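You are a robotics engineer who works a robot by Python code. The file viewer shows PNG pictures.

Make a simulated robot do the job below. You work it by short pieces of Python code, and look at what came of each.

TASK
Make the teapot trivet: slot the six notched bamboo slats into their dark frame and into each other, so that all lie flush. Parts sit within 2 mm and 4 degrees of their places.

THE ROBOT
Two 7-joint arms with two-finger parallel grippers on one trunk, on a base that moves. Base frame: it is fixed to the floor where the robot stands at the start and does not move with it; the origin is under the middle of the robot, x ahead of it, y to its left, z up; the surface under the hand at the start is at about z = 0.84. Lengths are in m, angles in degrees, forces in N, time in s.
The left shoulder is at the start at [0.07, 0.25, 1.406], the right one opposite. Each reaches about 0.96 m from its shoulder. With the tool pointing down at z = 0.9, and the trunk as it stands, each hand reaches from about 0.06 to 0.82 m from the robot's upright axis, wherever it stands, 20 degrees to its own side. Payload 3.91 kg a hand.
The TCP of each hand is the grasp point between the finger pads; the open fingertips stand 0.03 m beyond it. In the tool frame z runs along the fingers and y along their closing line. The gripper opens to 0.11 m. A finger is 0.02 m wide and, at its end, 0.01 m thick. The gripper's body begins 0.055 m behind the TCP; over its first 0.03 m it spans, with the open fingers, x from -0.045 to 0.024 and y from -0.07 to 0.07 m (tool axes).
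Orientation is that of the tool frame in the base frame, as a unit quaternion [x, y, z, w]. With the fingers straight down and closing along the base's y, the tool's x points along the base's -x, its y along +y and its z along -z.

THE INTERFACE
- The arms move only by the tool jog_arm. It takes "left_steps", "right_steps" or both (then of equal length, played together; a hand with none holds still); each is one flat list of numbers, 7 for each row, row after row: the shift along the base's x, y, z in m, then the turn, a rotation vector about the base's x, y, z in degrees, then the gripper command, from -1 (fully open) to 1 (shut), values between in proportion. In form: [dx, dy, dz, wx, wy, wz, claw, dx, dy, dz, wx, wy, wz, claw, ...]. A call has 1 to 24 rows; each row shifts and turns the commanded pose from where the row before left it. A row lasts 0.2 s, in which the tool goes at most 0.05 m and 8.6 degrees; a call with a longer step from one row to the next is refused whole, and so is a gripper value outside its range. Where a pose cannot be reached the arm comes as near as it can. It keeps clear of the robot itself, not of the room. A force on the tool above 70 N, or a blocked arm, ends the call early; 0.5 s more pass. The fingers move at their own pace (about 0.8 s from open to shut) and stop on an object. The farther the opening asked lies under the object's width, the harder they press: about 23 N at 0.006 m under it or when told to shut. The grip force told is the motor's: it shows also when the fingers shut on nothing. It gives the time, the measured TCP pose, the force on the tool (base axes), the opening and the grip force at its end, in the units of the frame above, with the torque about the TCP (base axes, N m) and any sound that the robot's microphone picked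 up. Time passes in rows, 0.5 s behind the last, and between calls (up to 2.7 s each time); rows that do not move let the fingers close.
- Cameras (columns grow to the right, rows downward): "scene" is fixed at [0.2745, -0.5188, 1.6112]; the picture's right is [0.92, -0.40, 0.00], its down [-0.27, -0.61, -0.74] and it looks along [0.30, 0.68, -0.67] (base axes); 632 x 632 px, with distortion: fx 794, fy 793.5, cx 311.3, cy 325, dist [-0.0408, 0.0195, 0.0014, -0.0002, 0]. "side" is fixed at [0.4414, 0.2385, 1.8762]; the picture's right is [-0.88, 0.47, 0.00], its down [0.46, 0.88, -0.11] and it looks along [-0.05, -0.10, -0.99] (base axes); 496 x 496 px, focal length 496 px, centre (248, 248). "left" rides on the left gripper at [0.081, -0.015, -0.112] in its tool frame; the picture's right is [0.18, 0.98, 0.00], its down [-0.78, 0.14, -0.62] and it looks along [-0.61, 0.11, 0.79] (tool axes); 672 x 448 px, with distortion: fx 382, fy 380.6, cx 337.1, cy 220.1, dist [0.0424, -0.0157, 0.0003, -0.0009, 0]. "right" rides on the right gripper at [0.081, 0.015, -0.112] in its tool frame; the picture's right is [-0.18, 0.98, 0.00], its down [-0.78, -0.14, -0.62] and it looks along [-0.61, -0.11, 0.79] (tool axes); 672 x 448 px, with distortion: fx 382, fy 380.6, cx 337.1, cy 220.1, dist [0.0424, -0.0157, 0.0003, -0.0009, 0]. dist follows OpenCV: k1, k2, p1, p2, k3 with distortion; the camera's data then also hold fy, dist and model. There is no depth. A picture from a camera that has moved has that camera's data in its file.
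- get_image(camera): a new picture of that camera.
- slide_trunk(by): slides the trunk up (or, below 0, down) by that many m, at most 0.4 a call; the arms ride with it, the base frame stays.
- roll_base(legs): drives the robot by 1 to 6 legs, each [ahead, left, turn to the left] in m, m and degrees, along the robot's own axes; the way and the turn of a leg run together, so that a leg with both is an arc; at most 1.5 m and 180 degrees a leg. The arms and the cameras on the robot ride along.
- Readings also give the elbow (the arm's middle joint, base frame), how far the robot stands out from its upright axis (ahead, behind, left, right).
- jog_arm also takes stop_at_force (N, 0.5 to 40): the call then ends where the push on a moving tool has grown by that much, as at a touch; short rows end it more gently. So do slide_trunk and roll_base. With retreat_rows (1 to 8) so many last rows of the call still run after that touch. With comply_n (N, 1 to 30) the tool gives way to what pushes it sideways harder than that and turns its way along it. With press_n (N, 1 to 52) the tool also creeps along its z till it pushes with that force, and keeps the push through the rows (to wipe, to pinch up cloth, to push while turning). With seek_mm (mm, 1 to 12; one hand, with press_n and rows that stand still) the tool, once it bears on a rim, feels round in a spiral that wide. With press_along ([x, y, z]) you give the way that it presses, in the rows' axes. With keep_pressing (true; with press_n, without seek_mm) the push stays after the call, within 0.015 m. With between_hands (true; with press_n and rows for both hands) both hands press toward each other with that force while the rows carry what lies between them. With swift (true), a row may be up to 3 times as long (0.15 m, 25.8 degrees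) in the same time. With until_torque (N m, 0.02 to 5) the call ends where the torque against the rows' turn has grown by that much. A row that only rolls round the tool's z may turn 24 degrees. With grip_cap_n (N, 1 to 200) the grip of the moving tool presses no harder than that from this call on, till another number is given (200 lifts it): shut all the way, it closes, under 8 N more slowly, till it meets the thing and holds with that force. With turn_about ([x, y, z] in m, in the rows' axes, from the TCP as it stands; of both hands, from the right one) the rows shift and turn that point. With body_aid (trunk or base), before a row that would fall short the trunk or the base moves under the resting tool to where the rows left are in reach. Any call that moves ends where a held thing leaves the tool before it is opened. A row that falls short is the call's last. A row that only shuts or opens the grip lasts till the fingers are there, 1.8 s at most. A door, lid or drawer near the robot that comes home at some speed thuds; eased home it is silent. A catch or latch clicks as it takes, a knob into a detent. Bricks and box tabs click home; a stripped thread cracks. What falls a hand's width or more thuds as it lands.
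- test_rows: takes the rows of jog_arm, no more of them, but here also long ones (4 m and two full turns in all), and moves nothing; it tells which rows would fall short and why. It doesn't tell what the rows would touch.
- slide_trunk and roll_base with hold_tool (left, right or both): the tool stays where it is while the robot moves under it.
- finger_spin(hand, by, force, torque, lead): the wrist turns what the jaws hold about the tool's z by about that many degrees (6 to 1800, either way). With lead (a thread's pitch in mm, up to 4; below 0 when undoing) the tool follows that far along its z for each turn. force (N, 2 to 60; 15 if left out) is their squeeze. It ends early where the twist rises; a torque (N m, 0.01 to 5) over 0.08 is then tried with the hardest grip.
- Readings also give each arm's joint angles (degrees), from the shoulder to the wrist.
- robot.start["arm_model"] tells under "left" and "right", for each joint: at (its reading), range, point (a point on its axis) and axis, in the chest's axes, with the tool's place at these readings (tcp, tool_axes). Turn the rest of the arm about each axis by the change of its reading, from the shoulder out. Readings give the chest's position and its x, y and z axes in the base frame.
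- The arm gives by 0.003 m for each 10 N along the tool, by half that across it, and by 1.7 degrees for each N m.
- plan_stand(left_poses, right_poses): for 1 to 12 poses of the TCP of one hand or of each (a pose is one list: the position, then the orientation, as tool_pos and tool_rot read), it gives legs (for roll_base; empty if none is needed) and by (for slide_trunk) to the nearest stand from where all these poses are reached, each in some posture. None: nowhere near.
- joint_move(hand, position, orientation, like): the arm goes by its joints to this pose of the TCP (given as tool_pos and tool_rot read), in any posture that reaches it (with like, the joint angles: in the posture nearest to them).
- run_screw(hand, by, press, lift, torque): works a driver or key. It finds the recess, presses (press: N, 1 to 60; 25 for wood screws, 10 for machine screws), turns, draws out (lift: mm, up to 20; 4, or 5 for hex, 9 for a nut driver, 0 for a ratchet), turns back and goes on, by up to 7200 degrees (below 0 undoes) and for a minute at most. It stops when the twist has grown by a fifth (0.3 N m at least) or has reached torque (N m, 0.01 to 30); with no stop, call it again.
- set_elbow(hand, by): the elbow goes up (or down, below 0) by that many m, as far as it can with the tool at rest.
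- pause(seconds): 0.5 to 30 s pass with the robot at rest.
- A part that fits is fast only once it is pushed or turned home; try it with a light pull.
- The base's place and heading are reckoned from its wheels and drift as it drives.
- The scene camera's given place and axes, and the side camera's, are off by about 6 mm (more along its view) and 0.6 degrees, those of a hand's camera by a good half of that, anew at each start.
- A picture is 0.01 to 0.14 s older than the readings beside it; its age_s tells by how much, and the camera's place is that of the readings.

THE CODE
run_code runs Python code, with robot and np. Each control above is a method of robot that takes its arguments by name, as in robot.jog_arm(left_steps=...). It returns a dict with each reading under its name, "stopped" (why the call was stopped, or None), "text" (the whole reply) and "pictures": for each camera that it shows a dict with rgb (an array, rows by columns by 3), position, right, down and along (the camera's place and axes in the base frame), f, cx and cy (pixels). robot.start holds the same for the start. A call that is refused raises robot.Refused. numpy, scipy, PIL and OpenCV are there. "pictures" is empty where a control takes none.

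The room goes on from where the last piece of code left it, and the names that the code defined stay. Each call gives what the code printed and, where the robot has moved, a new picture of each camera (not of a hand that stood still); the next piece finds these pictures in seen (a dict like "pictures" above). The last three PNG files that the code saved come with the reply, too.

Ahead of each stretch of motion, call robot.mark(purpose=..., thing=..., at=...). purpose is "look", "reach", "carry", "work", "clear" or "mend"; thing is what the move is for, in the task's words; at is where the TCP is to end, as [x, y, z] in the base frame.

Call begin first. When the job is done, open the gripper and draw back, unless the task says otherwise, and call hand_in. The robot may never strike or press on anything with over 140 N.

Request:
begin()

```text
The code runs in /workdir/runs/start0.
clock: 0.0
left_tool_pos: [0.6222, 0.3175, 1.1641]
left_tool_rot: [-0.001, 1.0, -0.002, -0.001]
left_force: [0.5, -0.1, -0.4]
left_ft_torque: [-0.02, 0.01, 0.0]
left_finger_gap: 0.1101
left_gripper_force: 0.1
left_joint angles: [78.0, 51.3, -80.4, 94.3, 82.5, -90.6, 42.4]
left_elbow: [0.3294, 0.5498, 1.3558]
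right_tool_pos: [0.4039, -0.125, 1.1721]
right_tool_rot: [0.0, 1.0, 0.0, -0.001]
right_force: [-0.3, -0.2, 0.4]
right_ft_torque: [0.05, -0.02, -0.02]
right_finger_gap: 0.1099
right_gripper_force: 0.0
right_joint angles: [133.4, 15.7, -145.7, 131.5, 106.3, -36.0, 85.8]
right_elbow: [0.3643, -0.3473, 1.6578]
trunk travel left (down, up): [-0.841, 0.099]
robot x, y, heading: [-0.0018, 0.0008, 0.1]
stands out: [0.677, 0.29, 0.629, 0.423]
chest position: [0.0056, 0.0005, 1.4059]
chest axes: [[1.0, 0.0, -0.0038], [0.0, 1.0, -0.0009], [0.0038, 0.0009, 1.0]]
at 0 s; pictures: scene, right, left, side
```

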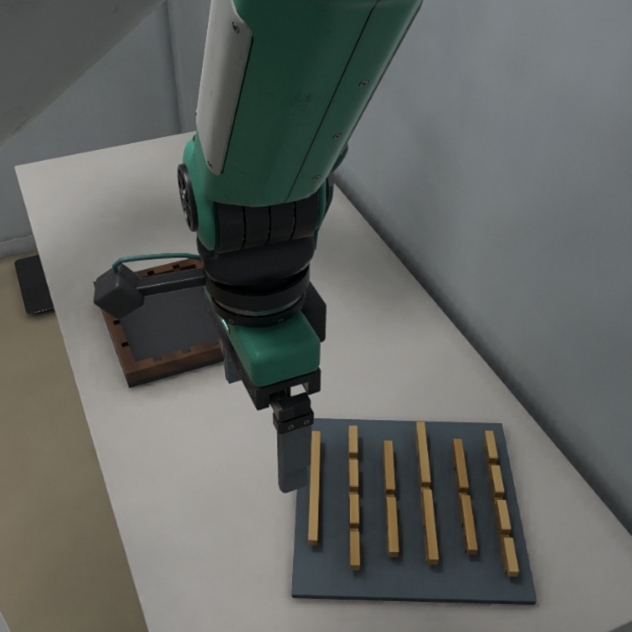

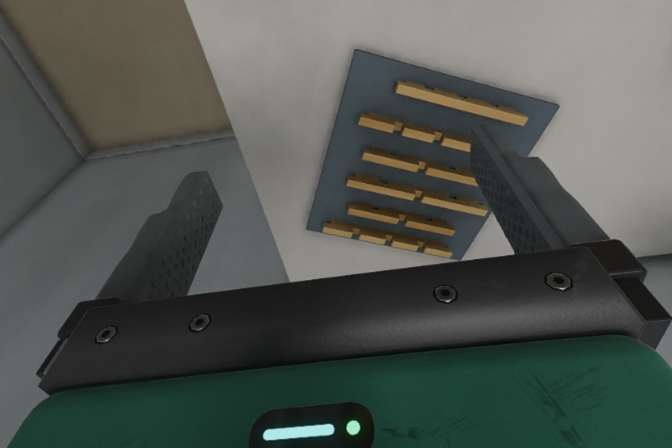

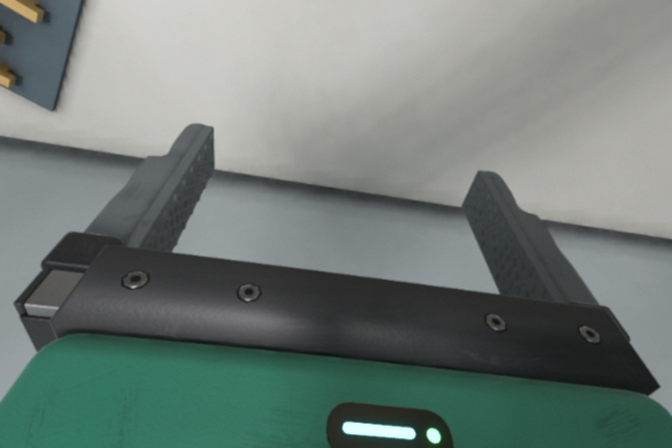

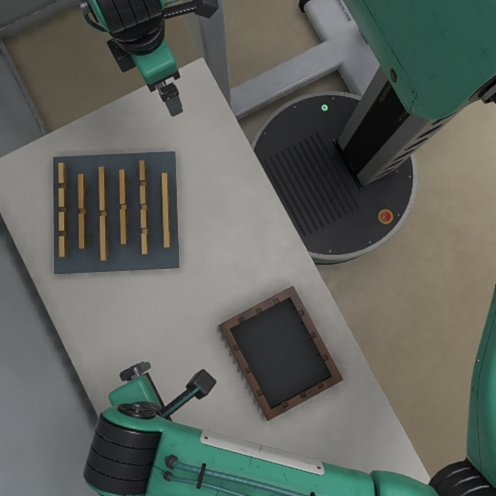

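```python
import cv2, json
from PIL import Image
print(robot.start.keys())
P=robot.start['pictures']
for k,v in P.items():
    print(k,{a:(b if a!='rgb' else b.shape) for a,b in v.items()})
print(robot.start['arm_model'])
def crop(img,x0,y0,x1,y1,s,name):
    im=cv2.resize(img[y0:y1,x0:x1],None,fx=s,fy=s,interpolation=cv2.INTER_CUBIC)
    Image.fromarray(im).save(name)
crop(P['side']['rgb'],40,140,190,285,7,'a.png')
crop(P['side']['rgb'],205,275,355,430,7,'b.png')
crop(P['scene']['rgb'],280,400,550,615,4,'c.png')
```

```text
dict_keys(['stopped', 'text', 'clock', 'left_tool_pos', 'left_tool_rot', 'left_force', 'left_ft_torque', 'left_finger_gap', 'left_gripper_force', 'left_joint angles', 'left_elbow', 'right_tool_pos', 'right_tool_rot', 'right_force', 'right_ft_torque', 'right_finger_gap', 'right_gripper_force', 'right_joint angles', 'right_elbow', 'trunk travel left (down, up)', 'robot x, y, heading', 'stands out', 'chest position', 'chest axes', 'pictures', 'arm_model'])
scene {'position': array([ 0.2745, -0.5188,  1.6112]), 'right': array([ 0.9176, -0.3976,  0.    ]), 'down': array([-0.266 , -0.6139, -0.7432]), 'along': array([ 0.2955,  0.6819, -0.6691]), 'f': 794.0, 'cx': 311.3, 'cy': 325.0, 'fy': 793.5, 'dist': array([-0.0408,  0.0195,  0.0014, -0.0002,  0.    ]), 'model': 'radial', 'age_s': 0.034, 'rgb': (632, 632, 3)}
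right {'position': array([ 0.3224, -0.1113,  1.2841]), 'right': array([ 1.772e-01,  9.842e-01, -6.000e-04]), 'down': array([ 0.7763, -0.1394,  0.6147]), 'along': array([ 0.605 , -0.1094, -0.7887]), 'f': 382.0, 'cx': 337.1, 'cy': 220.1, 'fy': 380.6, 'dist': array([ 0.0424, -0.0157,  0.0003, -0.0009,  0.    ]), 'model': 'radial', 'age_s': 0.041, 'rgb': (448, 672, 3)}
left {'position': array([0.5409, 0.302 , 1.2757]), 'right': array([-1.787e-01,  9.839e-01, -2.000e-04]), 'down': array([0.777 , 0.1412, 0.6135]), 'along': array([ 0.6036,  0.1094, -0.7897]), 'f': 382.0, 'cx': 337.1, 'cy': 220.1, 'fy': 380.6, 'dist': array([ 0.0424, -0.0157,  0.0003, -0.0009,  0.    ]), 'model': 'radial', 'age_s': 0.024, 'rgb': (448, 672, 3)}
side {'position': array([0.4414, 0.2385, 1.8762]), 'right': array([-0.8849,  0.4658,  0.    ]), 'down': array([ 0.463 ,  0.8795, -0.1101]), 'along': array([-0.0513, -0.0975, -0.9939]), 'f': 496.5, 'cx': 248.0, 'cy': 248.0, 'age_s': 0.033, 'rgb': (496, 496, 3)}
{'left': {'at': [78.01, 51.28, -80.38, 94.33, 82.48, -90.64, 42.43], 'range': [[-66.0, 170.0], [-23.0, 147.0], [-147.0, 147.0], [2.0, 144.0], [-164.0, 164.0], [-115.0, 115.0], [-172.0, 172.0]], 'point': [[0.0646, 0.1731, 0.0007], [0.0646, 0.2487, 0.0008], [0.1381, 0.3424, -0.0144], [0.3253, 0.5486, -0.0498], [0.4262, 0.4834, -0.0505], [0.612, 0.3139, -0.0466], [0.6124, 0.3139, -0.1016]], 'axis': [[0.0, -1.0, -0.0009], [0.2041, -0.0009, 0.979], [-0.6123, -0.7804, 0.1269], [-0.0736, -0.1036, -0.9919], [-0.7387, 0.6738, -0.0155], [-0.6738, -0.7389, -0.0048], [-0.0065, -0.0006, 1.0]], 'slides': [False, False, False, False, False, False, False], 'tcp': [0.6133, 0.314, -0.2366], 'tool_axes': [[-1.0, -0.0011, -0.0065], [-0.0011, 1.0, 0.0005], [0.0065, 0.0006, -1.0]]}, 'right': {'at': [133.38, 15.74, -145.69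, 131.48, 106.26, -36.0, 85.82], 'range': [[-66.0, 170.0], [-23.0, 147.0], [-147.0, 147.0], [2.0, 144.0], [-164.0, 164.0], [-115.0, 115.0], [-172.0, 172.0]], 'point': [[0.0646, -0.1757, 0.0004], [0.0646, -0.2513, 0.0004], [0.1483, -0.2839, 0.08], [0.3571, -0.3492, 0.2559], [0.3822, -0.2766, 0.1636], [0.3943, -0.1289, -0.0397], [0.3947, -0.1288, -0.0947]], 'axis': [[0.0, -1.0, -0.0009], [0.6895, 0.0007, -0.7242], [0.6971, -0.2719, 0.6634], [-0.2264, 0.7945, 0.5635], [0.048, 0.5869, -0.8082], [0.9973, -0.0728, 0.0064], [0.0065, 0.0009, -1.0]], 'slides': [False, False, False, False, False, False, False], 'tcp': [0.3955, -0.1287, -0.2297], 'tool_axes': [[-1.0, -0.0001, -0.0065], [-0.0001, 1.0, 0.0009], [0.0065, 0.0009, -1.0]]}}
at 0 s; pictures: a.png, b.png, c.png
```

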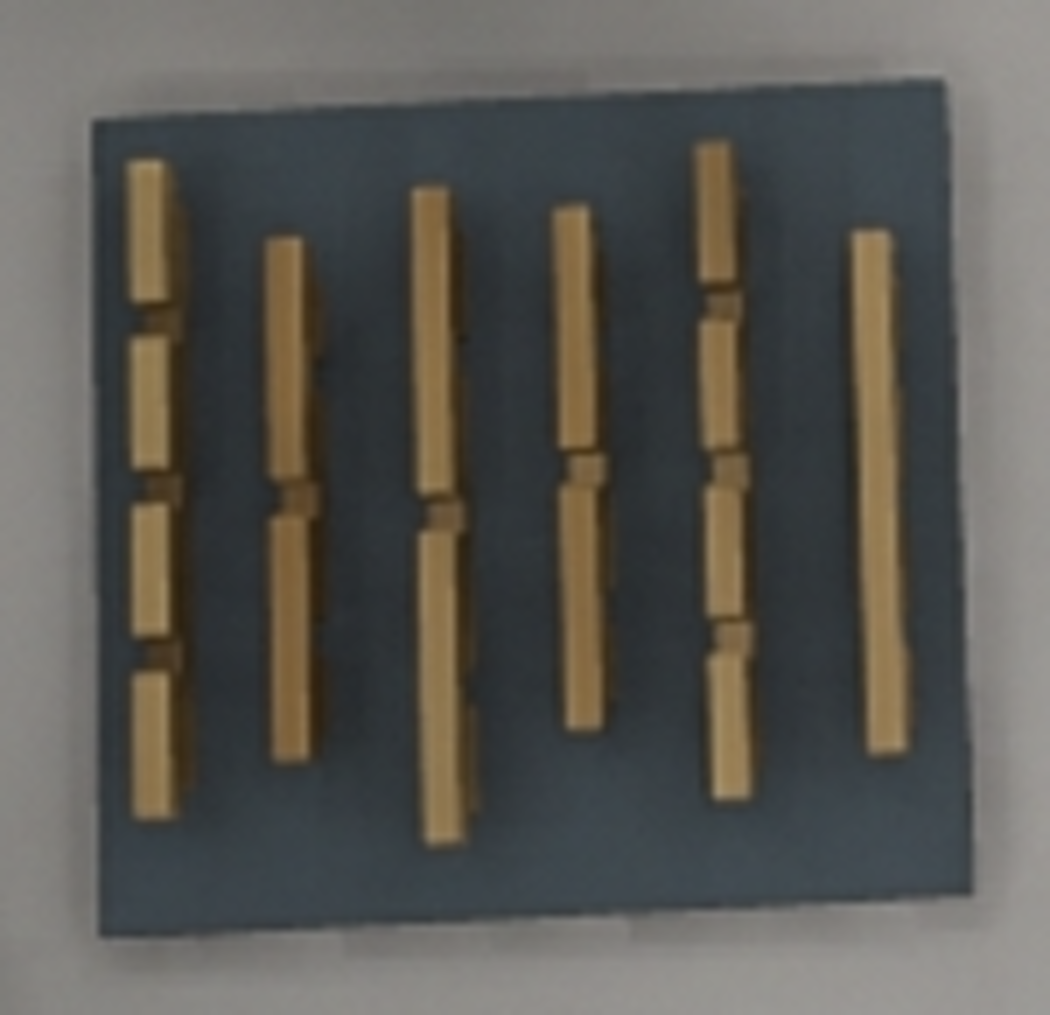

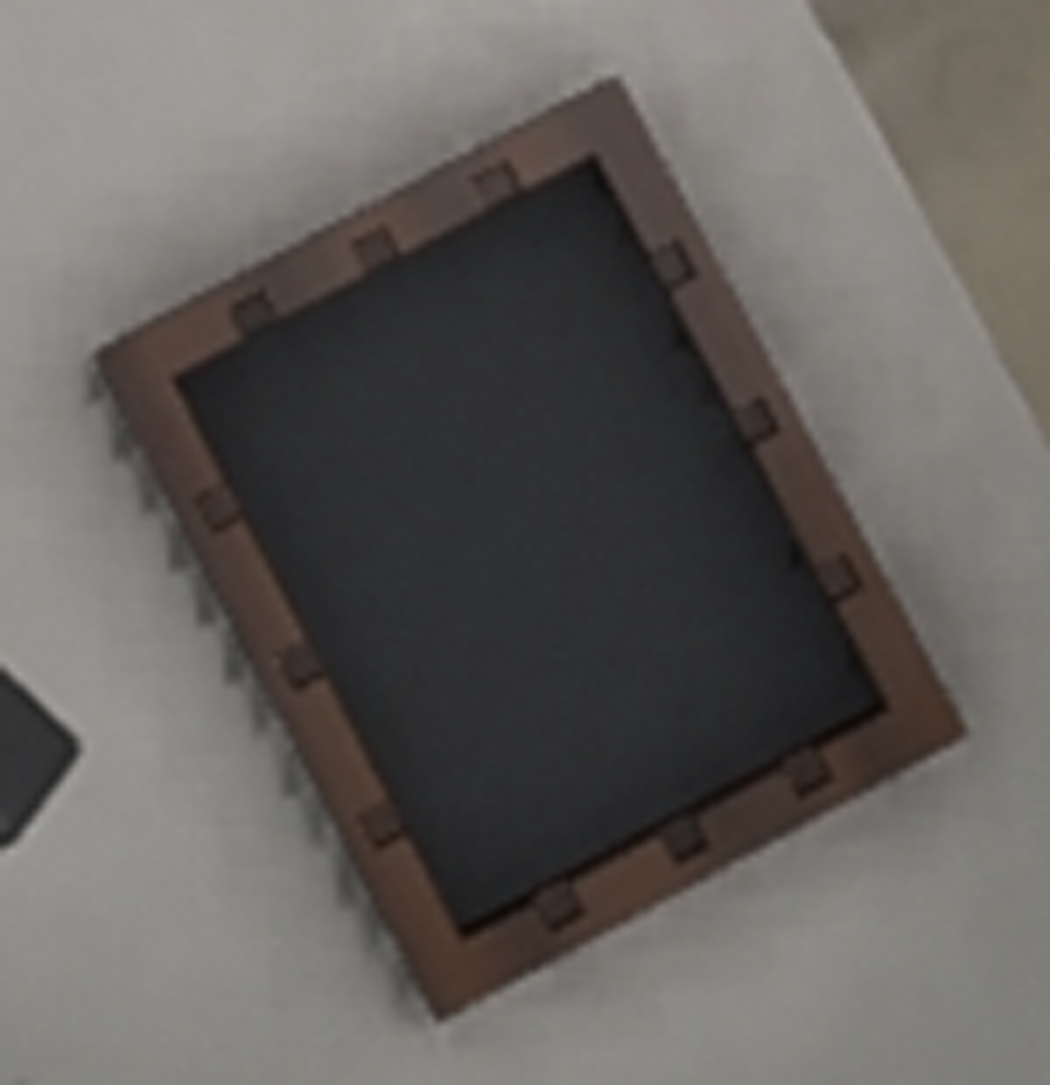

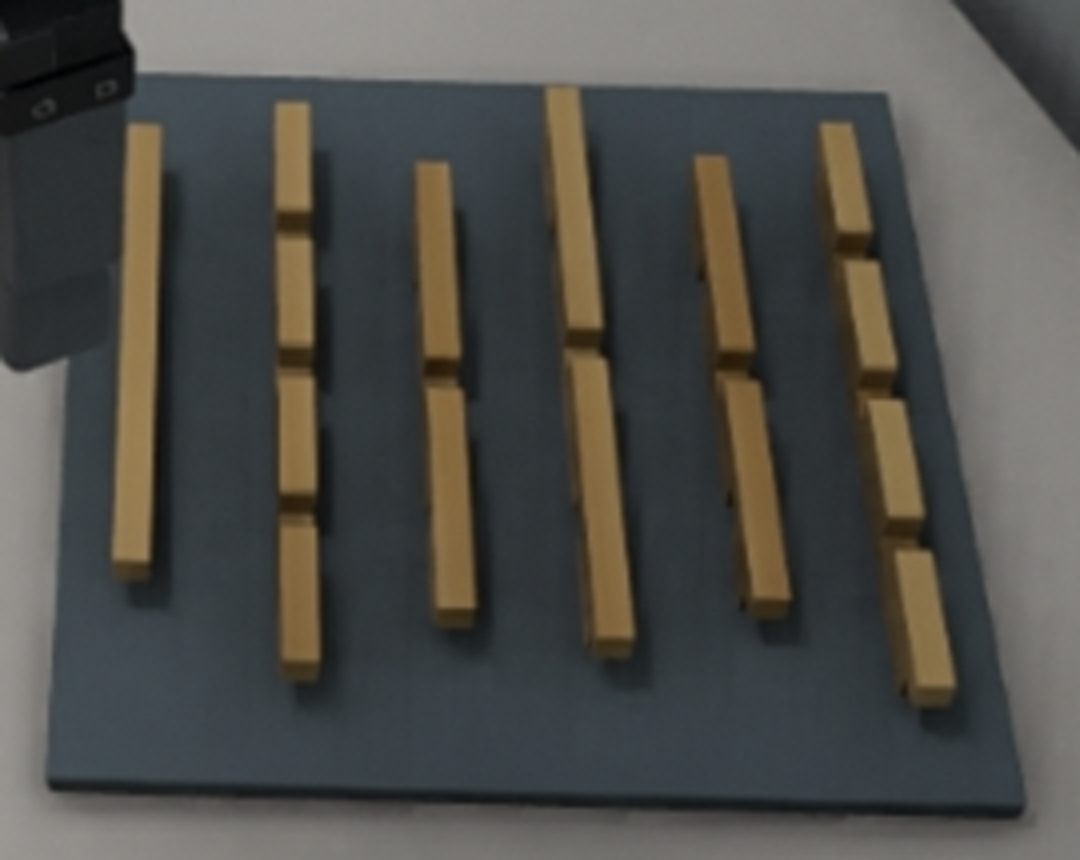

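```python
def avgimg(cam,n=8):
    ims=[]
    for i in range(n):
        r=robot.get_image(camera=cam)
        p=r['pictures'][cam]
        ims.append(p['rgb'].astype(np.float32))
    p=dict(p); p['rgbf']=np.mean(ims,0); p['rgb']=np.clip(p['rgbf']+.5,0,255).astype(np.uint8)
    p['std']=np.std(ims,0).mean()
    return p,r
S0={}
for c in ['right','scene','side','left']:
    S0[c],r=avgimg(c,4)
    print(c,S0[c]['std'],r['text'][:200], S0[c]['position'])
crop(S0['right']['rgb'],300,40,570,270,5,'a.png')
crop(S0['scene']['rgb'],85,245,245,400,6,'b.png')
```

```text
right 2.4682786 taken [ 0.3224 -0.1113  1.2841]
scene 0.6025607 taken [ 0.2745 -0.5188  1.6112]
side 0.60311407 taken [0.4414 0.2385 1.8762]
left 4.8343916 taken [0.5409 0.302  1.2757]
at 0 s; pictures: a.png, b.png
```

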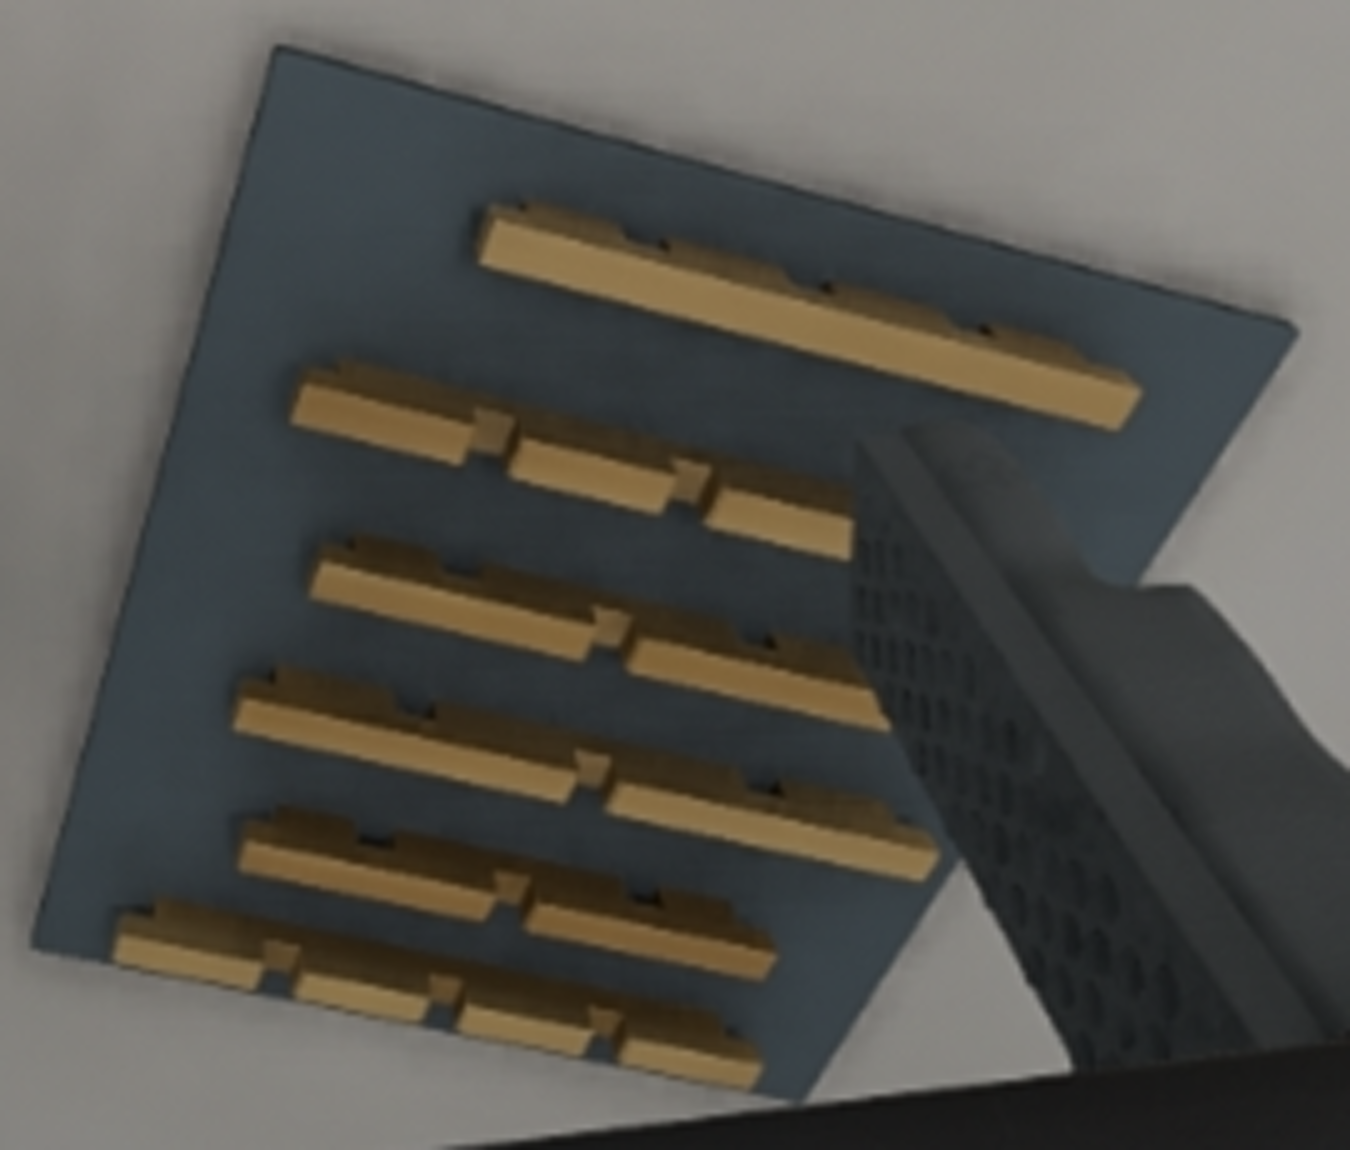

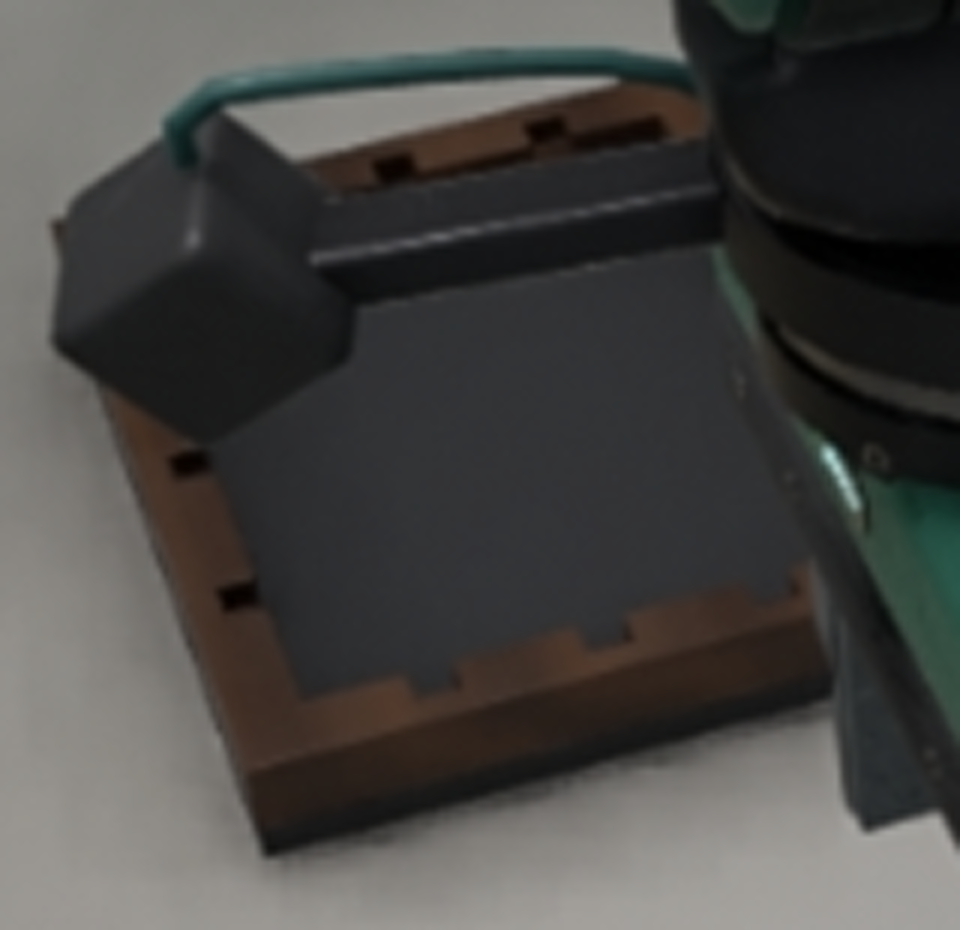

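```python
from scipy.spatial.transform import Rotation as Rot
from scipy.optimize import least_squares
def camR(p):
    R=np.array([p['right'],p['down'],p['along']],float)
    u,s,vt=np.linalg.svd(R); return u@vt
def Kd(p):
    K=np.array([[p['f'],0,p['cx']],[0,p.get('fy',p['f']),p['cy']],[0,0,1.]])
    return K,np.array(p.get('dist',np.zeros(5)),float)
def proj(p,X):
    X=np.atleast_2d(X); R=camR(p); Y=(X-p['position'])@R.T
    K,d=Kd(p); x=Y[:,0]/Y[:,2]; y=Y[:,1]/Y[:,2]; r2=x*x+y*y
    k=1+d[0]*r2+d[1]*r2**2+d[4]*r2**3
    xd=x*k+2*d[2]*x*y+d[3]*(r2+2*x*x); yd=y*k+d[2]*(r2+2*y*y)+2*d[3]*x*y
    return np.c_[K[0,0]*xd+K[0,2],K[1,1]*yd+K[1,2]]
def ray(p,uv):
    K,d=Kd(p); q=cv2.undistortPoints(np.array(uv,float).reshape(-1,1,2),K,d).reshape(-1,2)
    v=np.c_[q,np.ones(len(q))]@camR(p); return v/np.linalg.norm(v,axis=1)[:,None]
def onz(p,uv,z):
    v=ray(p,uv); t=(z-p['position'][2])/v[:,2]; return p['position']+v*t[:,None]
def tri(obs):
    A=np.zeros((3,3));b=np.zeros(3)
    for p,uv in obs:
        v=ray(p,uv)[0]; M=np.eye(3)-np.outer(v,v); A+=M; b+=M@p['position']
    X=np.linalg.solve(A,b); return X,[np.round(proj(p,X)[0]-uv,1) for p,uv in obs]
def unc(pt,x0,y0,s): return (np.array(pt,float)+.5)/s-.5+[x0,y0]
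np.set_printoptions(precision=4,suppress=True,linewidth=160)
sd=lambda pt:unc(pt,40,140,7); sc=lambda pt:unc(pt,280,400,4); rt=lambda pt:unc(pt,300,40,5)
print('mat')
print(tri([(S0['side'],sd((945,80))),(S0['scene'],sc((48,778))),(S0['right'],rt((277,47)))]))
print(tri([(S0['side'],sd((93,120))),(S0['scene'],sc((1025,803))),(S0['right'],rt((32,947)))]))
print(tri([(S0['side'],sd((100,937))),(S0['scene'],sc((888,93))),(S0['right'],rt((803,1105)))]))
print('S1')
print(tri([(S0['side'],sd((871,230))),(S0['scene'],sc((131,561))),(S0['right'],rt((488,241)))]))
print(tri([(S0['side'],sd((887,753))),(S0['scene'],sc((145,125))),(S0['right'],rt((1131,411)))]))
print('L3')
print(tri([(S0['side'],sd((146,160))),(S0['scene'],sc((933,688))),(S0['right'],rt((117,945)))]))
print(tri([(S0['side'],sd((153,820))),(S0['scene'],sc((836,123))),(S0['right'],rt((757,1078)))]))
ends={'S1':((871,230),(887,753)),'L1':((713,142),(732,800)),'S2':((571,205),(584,730)),'L2':((430,187),(443,845)),'S3':((284,237),(291,762)),'L3':((146,160),(153,820))}
for k,(a,b) in ends.items():
    A=onz(S0['side'],sd(a),0.86)[0];B=onz(S0['side'],sd(b),0.86)[0]
    print(k,(A+B)/2,np.linalg.norm(A-B),np.degrees(np.arctan2(*(B-A)[[1,0]])))
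sf=lambda pt:unc(pt,205,275,7)
for pt in [(617,75),(95,355),(440,1022),(968,735),(597,155),(175,380),(462,938),(887,708)]:
    print(onz(S0['side'],sf(pt),0.865))
print(tri([(S0['side'],sf((617,75))),(S0['scene'],unc((250,772),85,245,6))]))
print(tri([(S0['side'],sf((597,155))),(S0['scene'],unc((302,698),85,245,6))]))
```

```text
mat
(array([ 0.4291, -0.1162,  0.8476]), [array([1. , 1.1]), array([ 2.3, -3.3]), array([-4.5, -2. ])])
(array([ 0.6624, -0.2246,  0.8472]), [array([1.9, 1.2]), array([ 3.5, -4.2]), array([-3.6, -1.4])])
(array([ 0.7666, -0.0008,  0.8471]), [array([1.6, 0.4]), array([ 2.2, -4.6]), array([-3.4, -1.9])])
S1
(array([ 0.4694, -0.0778,  0.8713]), [array([0.9, 1. ]), array([ 2.1, -3.9]), array([-4.7, -2.1])])
(array([0.5347, 0.0621, 0.8705]), [array([0.9, 0.3]), array([ 1.8, -3.8]), array([-4.1, -2. ])])
L3
(array([ 0.6485, -0.1959,  0.8694]), [array([2.1, 1.3]), array([ 3.5, -4.5]), array([-4. , -1.3])])
(array([ 0.7315, -0.0194,  0.8683]), [array([1.7, 0.4]), array([ 2.5, -4.4]), array([-3.3, -1.9])])
S1 [ 0.5038 -0.0126  0.86  ] 0.15766889176045687 65.01547670903518
L1 [ 0.5419 -0.0401  0.86  ] 0.19866977243124928 65.2011245978468
S2 [ 0.5797 -0.0607  0.86  ] 0.15854690831677545 65.23205711480625
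L2 [ 0.623  -0.0675  0.86  ] 0.19809692827928416 65.20749879127249
S3 [ 0.6601 -0.0922  0.86  ] 0.15820440076756775 65.11491015339098
L3 [ 0.6949 -0.1142  0.86  ] 0.19903247548610323 65.2110147451854
[[0.3443 0.2491 0.865 ]]
[[0.5154 0.2499 0.865 ]]
[[0.5149 0.4604 0.865 ]]
[[0.3449 0.4605 0.865 ]]
[[0.3604 0.2668 0.865 ]]
[[0.4983 0.267  0.865 ]]
[[0.4986 0.4429 0.865 ]]
[[0.3616 0.4432 0.865 ]]
(array([0.3434, 0.2493, 0.8668]), [array([ 0.5, -0.2]), array([ 0.9, -0.1])])
(array([0.3595, 0.2669, 0.8674]), [array([ 0.5, -0.2]), array([ 0.9, -0.1])])
at 0 s; pictures: none, as the robot has not moved
```

```python
crop(S0['side']['rgb'],0,0,496,496,2,'a.png')
R0=Rot.from_quat([0,1,0,0])
def quat(psi): return (Rot.from_euler('z',psi,degrees=True)*R0).as_quat()
def pose(x,y,z,psi): return [x,y,z]+list(map(float,quat(psi)))
poses=[pose(0.695,-0.114,0.88,65),pose(0.504,-0.013,0.88,65),pose(0.39,0.355,0.88,90),pose(0.47,0.355,0.88,90),pose(0.43,0.305,0.88,0),pose(0.43,0.405,0.88,0),pose(0.695,-0.114,0.96,65)]
print(robot.plan_stand(left_poses=poses))
print(robot.plan_stand(right_poses=poses))
def rows_to(p0,psi0,pts):
    out=[];p=np.array(p0,float);ps=psi0
    for q in pts:
        out+=list(np.array(q[:3])-p)+[0,0,q[3]-ps,-1]; p=np.array(q[:3]);ps=q[3]
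    return [float(v) for v in out]
pts=[(0.695,-0.114,0.96,65),(0.695,-0.114,0.88,65),(0.695,-0.114,0.96,65),(0.47,0.355,0.96,90),(0.47,0.355,0.88,90),(0.54,-0.04,0.88,65),(0.39,0.355,0.88,90),(0.66,-0.09,0.88,65),(0.43,0.405,0.88,0),(0.504,-0.013,0.88,65)]
print(robot.test_rows(left_steps=rows_to(robot.start['left_tool_pos'],0,pts))['text'])
print(robot.test_rows(right_steps=rows_to(robot.start['right_tool_pos'],0,pts))['text'])
```

```text
{'stopped': None, 'text': 'legs: [[0.0, 0.0, -30.0]]\nby: -0.2', 'legs': [[0.0, 0.0, -30.0]], 'by': -0.2, 'pictures': {}}
{'stopped': None, 'text': 'legs: [[0.0, 0.15, 0.0], [0.0, 0.0, 15.0]]\nby: -0.1', 'legs': [[0.0, 0.15, 0.0], [0.0, 0.0, 15.0]], 'by': -0.1, 'pictures': {}}
left hand would fall short: row 2, 3 (row 2: the arm would meet the robot's body; short by 0.073 m and 0.0 degrees; another posture of the arm reaches the last pose; with body_aid the robot looks for a place from which the rows are in reach)
right hand would fall short: row 4, 5, 6, 7, 8, 9, 10 (row 4: the arm would meet the robot's body; short by 0.114 m and 6.0 degrees; another posture of the arm reaches the last pose; with body_aid the robot looks for a place from which the rows are in reach)
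at 0 s; pictures: scene, side, a.png
```

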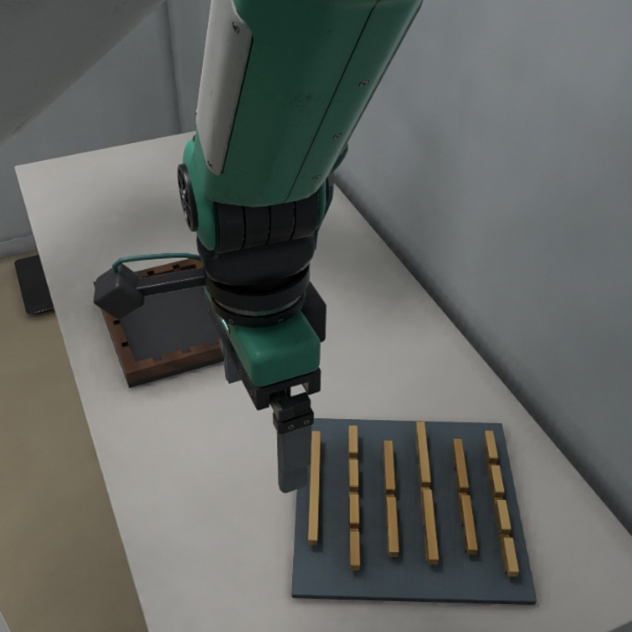

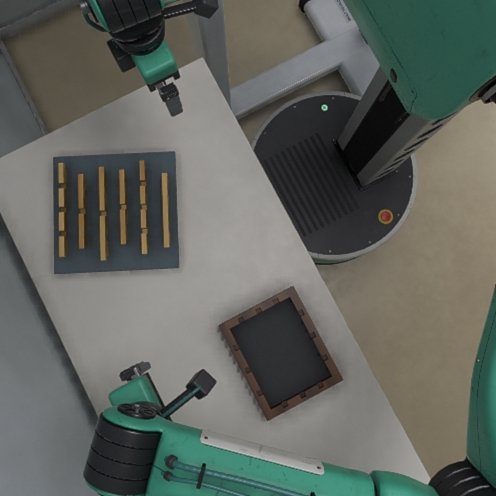

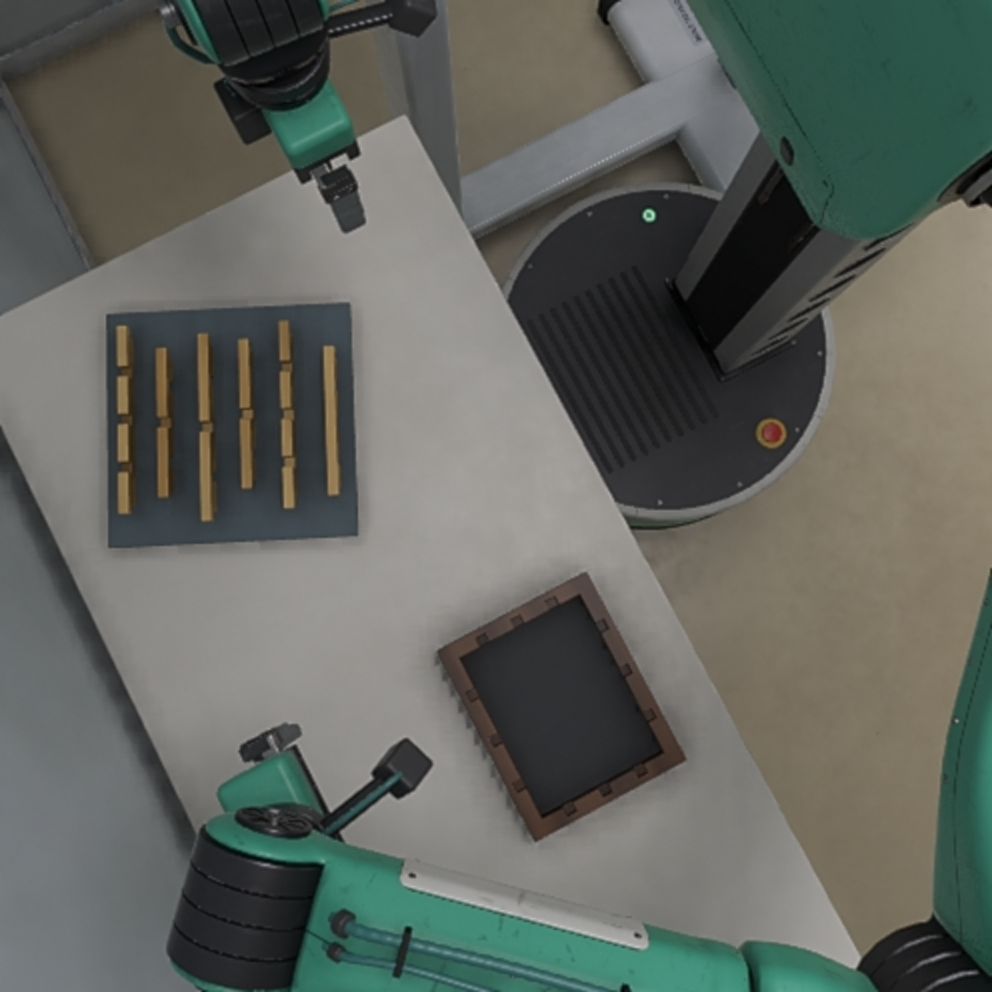

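```python
src={'L1':(0.542,-0.040),'L3':(0.695,-0.114),'S2':(0.580,-0.061),'S3':(0.660,-0.092),'L2':(0.623,-0.0675),'S1':(0.504,-0.013)}
dst={'L1':(0.39,0.355,90),'L3':(0.47,0.355,90),'S2':(0.43,0.405,0),'S3':(0.43,0.305,0),'L2':(0.43,0.355,90),'S1':(0.41,0.355,0)}
for sh in [0.2,0.25,0.3,0.35]:
    for grp in [['L1','L3','S2'],['S3','L2','S1']]:
        pts=[]
        for k in grp:
            x,y=src[k]; X,Y,ps=dst[k]
            pts+=[(x,y-sh,0.94,65),(x,y-sh,0.875,65),(x,y-sh,0.93,65),(X,Y-sh,0.93,ps),(X,Y-sh,0.875,ps),(X,Y-sh,0.94,ps)]
        print(sh,robot.test_rows(right_steps=rows_to(robot.start['right_tool_pos'],0,pts))['text'])
    print(robot.plan_stand(right_poses=[[p[0],p[1]-sh]+p[2:] for p in poses])['text'])
print(onz(S0['side'],[(203,57),(430,478),(0,157),(0,212),(100,415)],0.84))
```

```text
0.2 every row is in reach
0.2 every row is in reach
legs: [[0.0, 0.0, 15.0]]
by: -0.1
0.25 every row is in reach
0.25 every row is in reach
legs: [[0.0, 0.0, 15.0]]
by: -0.1
0.3 every row is in reach
0.3 every row is in reach
legs: [[0.0, 0.0, 15.0]]
by: -0.2
0.35 every row is in reach
0.35 every row is in reach
legs: [[0.0, 0.0, 15.0]]
by: -0.2
[[ 0.2789 -0.282   0.84  ]
 [ 0.2816  0.7152  0.84  ]
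 [ 0.7669 -0.2844  0.84  ]
 [ 0.8167 -0.1755  0.84  ]
 [ 0.8115  0.2983  0.84  ]]
at 0 s; pictures: scene, side
```

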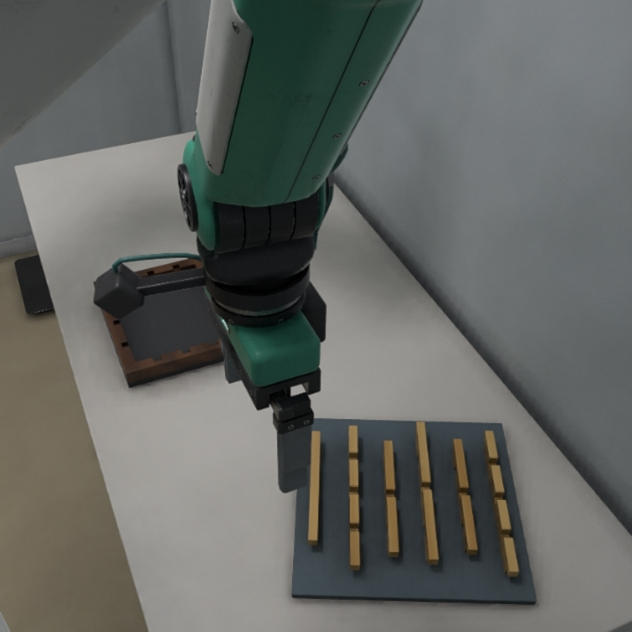

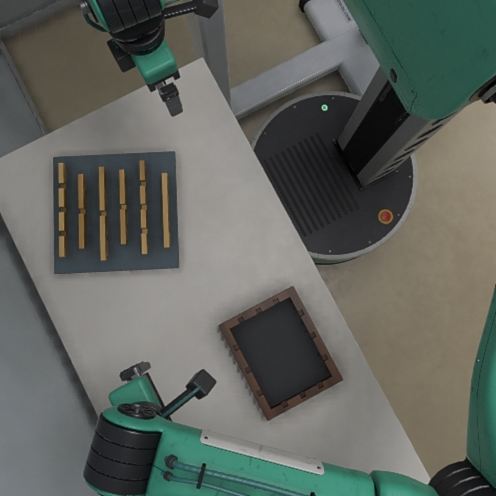

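```python
robot.mark(purpose="reach",thing="bamboo slats (stand between the slats and the frame)",at=[0.40,0.135,1.172])
r=robot.roll_base(legs=[[-0.004,0.26,0.0]])
print(r['text'])
```

```text
clock: 2.4
left_tool_pos: [0.6194, 0.5762, 1.163]
left_tool_rot: [-0.002, 1.0, -0.003, -0.001]
left_force: [-0.1, 0.5, 0.1]
left_ft_torque: [-0.04, -0.01, 0.04]
left_finger_gap: 0.1101
left_gripper_force: 0.0
left_joint angles: [78.0, 51.3, -80.4, 94.3, 82.5, -90.6, 42.4]
left_elbow: [0.3254, 0.8111, 1.3542]
right_tool_pos: [0.4013, 0.1333, 1.1737]
right_tool_rot: [-0.001, 1.0, -0.001, -0.001]
right_force: [0.6, 0.7, 0.4]
right_ft_torque: [0.0, -0.03, -0.01]
right_finger_gap: 0.1099
right_gripper_force: 0.1
right_joint angles: [133.3, 15.7, -145.6, 131.5, 106.3, -36.1, 85.8]
right_elbow: [0.3638, -0.0878, 1.6612]
trunk travel left (down, up): [-0.841, 0.099]
robot x, y, heading: [-0.0032, 0.2623, 0.3]
stands out: [0.678, 0.29, 0.631, 0.421]
chest position: [0.0024, 0.2614, 1.4057]
chest axes: [[1.0, 0.0015, -0.0038], [-0.0015, 1.0, -0.0021], [0.0038, 0.0021, 1.0]]
at 2 s; pictures: scene, right, left, side
```

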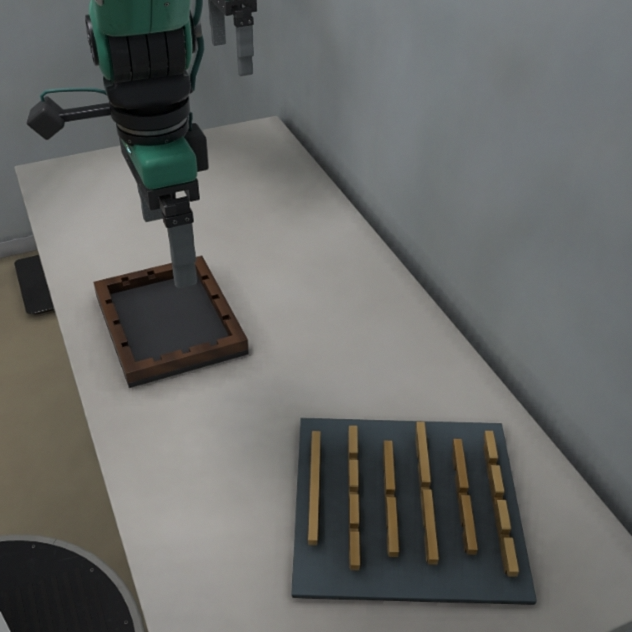

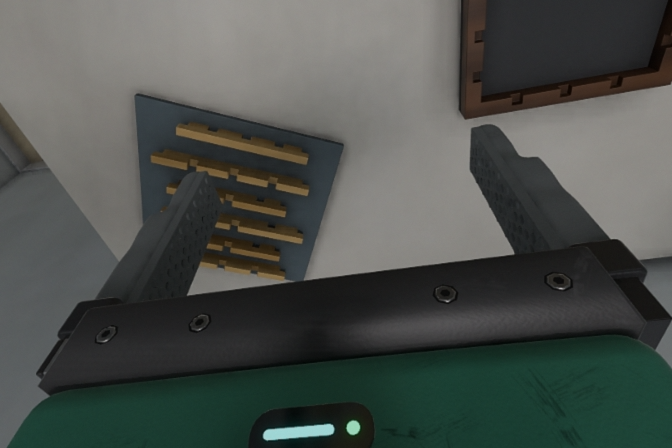

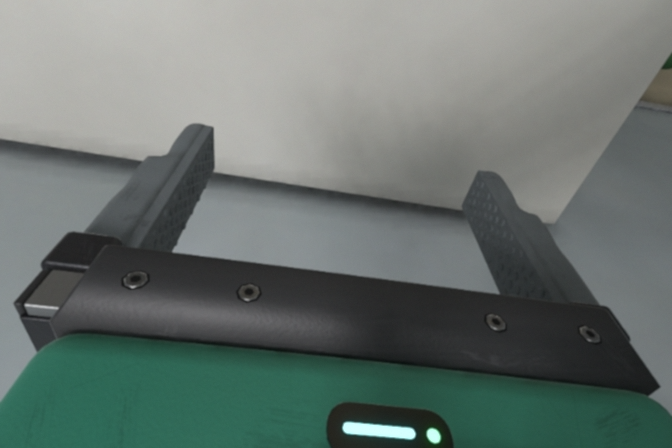

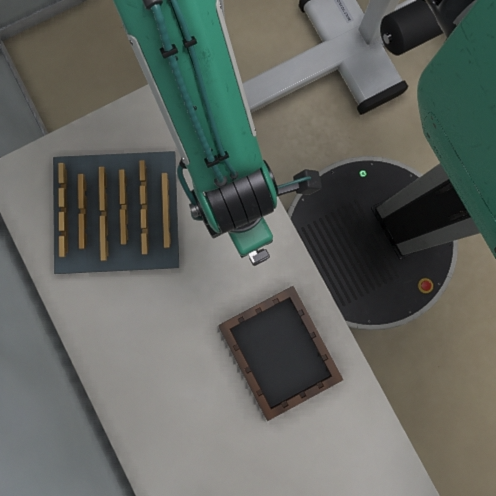

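```python
last=r
def snap(cams=('right','scene','side'),n=6):
    o={}
    for c in cams:
        o[c],_=avgimg(c,n if c in('right','left') else 2)
    o['pos']=np.array(last['right_tool_pos']); o['rot']=np.array(last['right_tool_rot']); o['gap']=last['right_finger_gap']
    return o
S0['pos']=np.array(robot.start['right_tool_pos']);S0['rot']=np.array(robot.start['right_tool_rot']);S0['gap']=0.11
S1=snap()
print({k:v for k,v in S1['right'].items() if not k.startswith('rgb')})
print({k:v for k,v in r['pictures']['right'].items() if not k.startswith('rgb')})
print(last['right_tool_rot'],last['right_tool_pos'])
crop(S1['right']['rgb'],125,85,355,290,5,'a.png')
crop(S1['right']['rgb'],450,0,672,130,5,'b.png')
crop(S1['scene']['rgb'],85,245,255,400,6,'c.png')
```

```text
{'position': array([0.321 , 0.1489, 1.285 ]), 'right': array([ 0.1767,  0.9842, -0.0051]), 'down': array([ 0.7782, -0.1366,  0.613 ]), 'along': array([ 0.6027, -0.1122, -0.7901]), 'f': 382.0, 'cx': 337.1, 'cy': 220.1, 'fy': 380.6, 'dist': array([ 0.0424, -0.0157,  0.0003, -0.0009,  0.    ]), 'model': 'radial', 'age_s': 0.038, 'std': np.float32(3.6484084)}
Traceback (most recent call last):
  File "code7", line 12, in <module>
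    print({k:v for k,v in r['pictures']['right'].items() if not k.startswith('rgb')})
                          ~~~~~~~~~~~~~^^^^^^^^^
KeyError: 'right'
at 2 s; pictures: none, as the robot has not moved
```

```python
print(r['pictures'].keys())
q=robot.get_image(camera='right'); print({k:v for k,v in q.items() if k!='pictures'})
print({k:v for k,v in seen['right'].items() if not k.startswith('rgb')})
print(last['right_tool_rot'],last['right_tool_pos'])
crop(S1['right']['rgb'],125,85,355,290,5,'a.png')
crop(S1['right']['rgb'],450,0,672,130,5,'b.png')
crop(S1['scene']['rgb'],85,245,255,400,6,'c.png')
```

```text
dict_keys([])
{'stopped': None, 'text': 'taken', 'taken': ''}
{'position': array([0.321 , 0.1489, 1.285 ]), 'right': array([ 0.1767,  0.9842, -0.0051]), 'down': array([ 0.7782, -0.1366,  0.613 ]), 'along': array([ 0.6027, -0.1122, -0.7901]), 'f': 382.0, 'cx': 337.1, 'cy': 220.1, 'fy': 380.6, 'dist': array([ 0.0424, -0.0157,  0.0003, -0.0009,  0.    ]), 'model': 'radial', 'age_s': 0.038}
[-0.001, 1.0, -0.001, -0.001] [0.4013, 0.1333, 1.1737]
at 2 s; pictures: a.png, b.png, c.png
```

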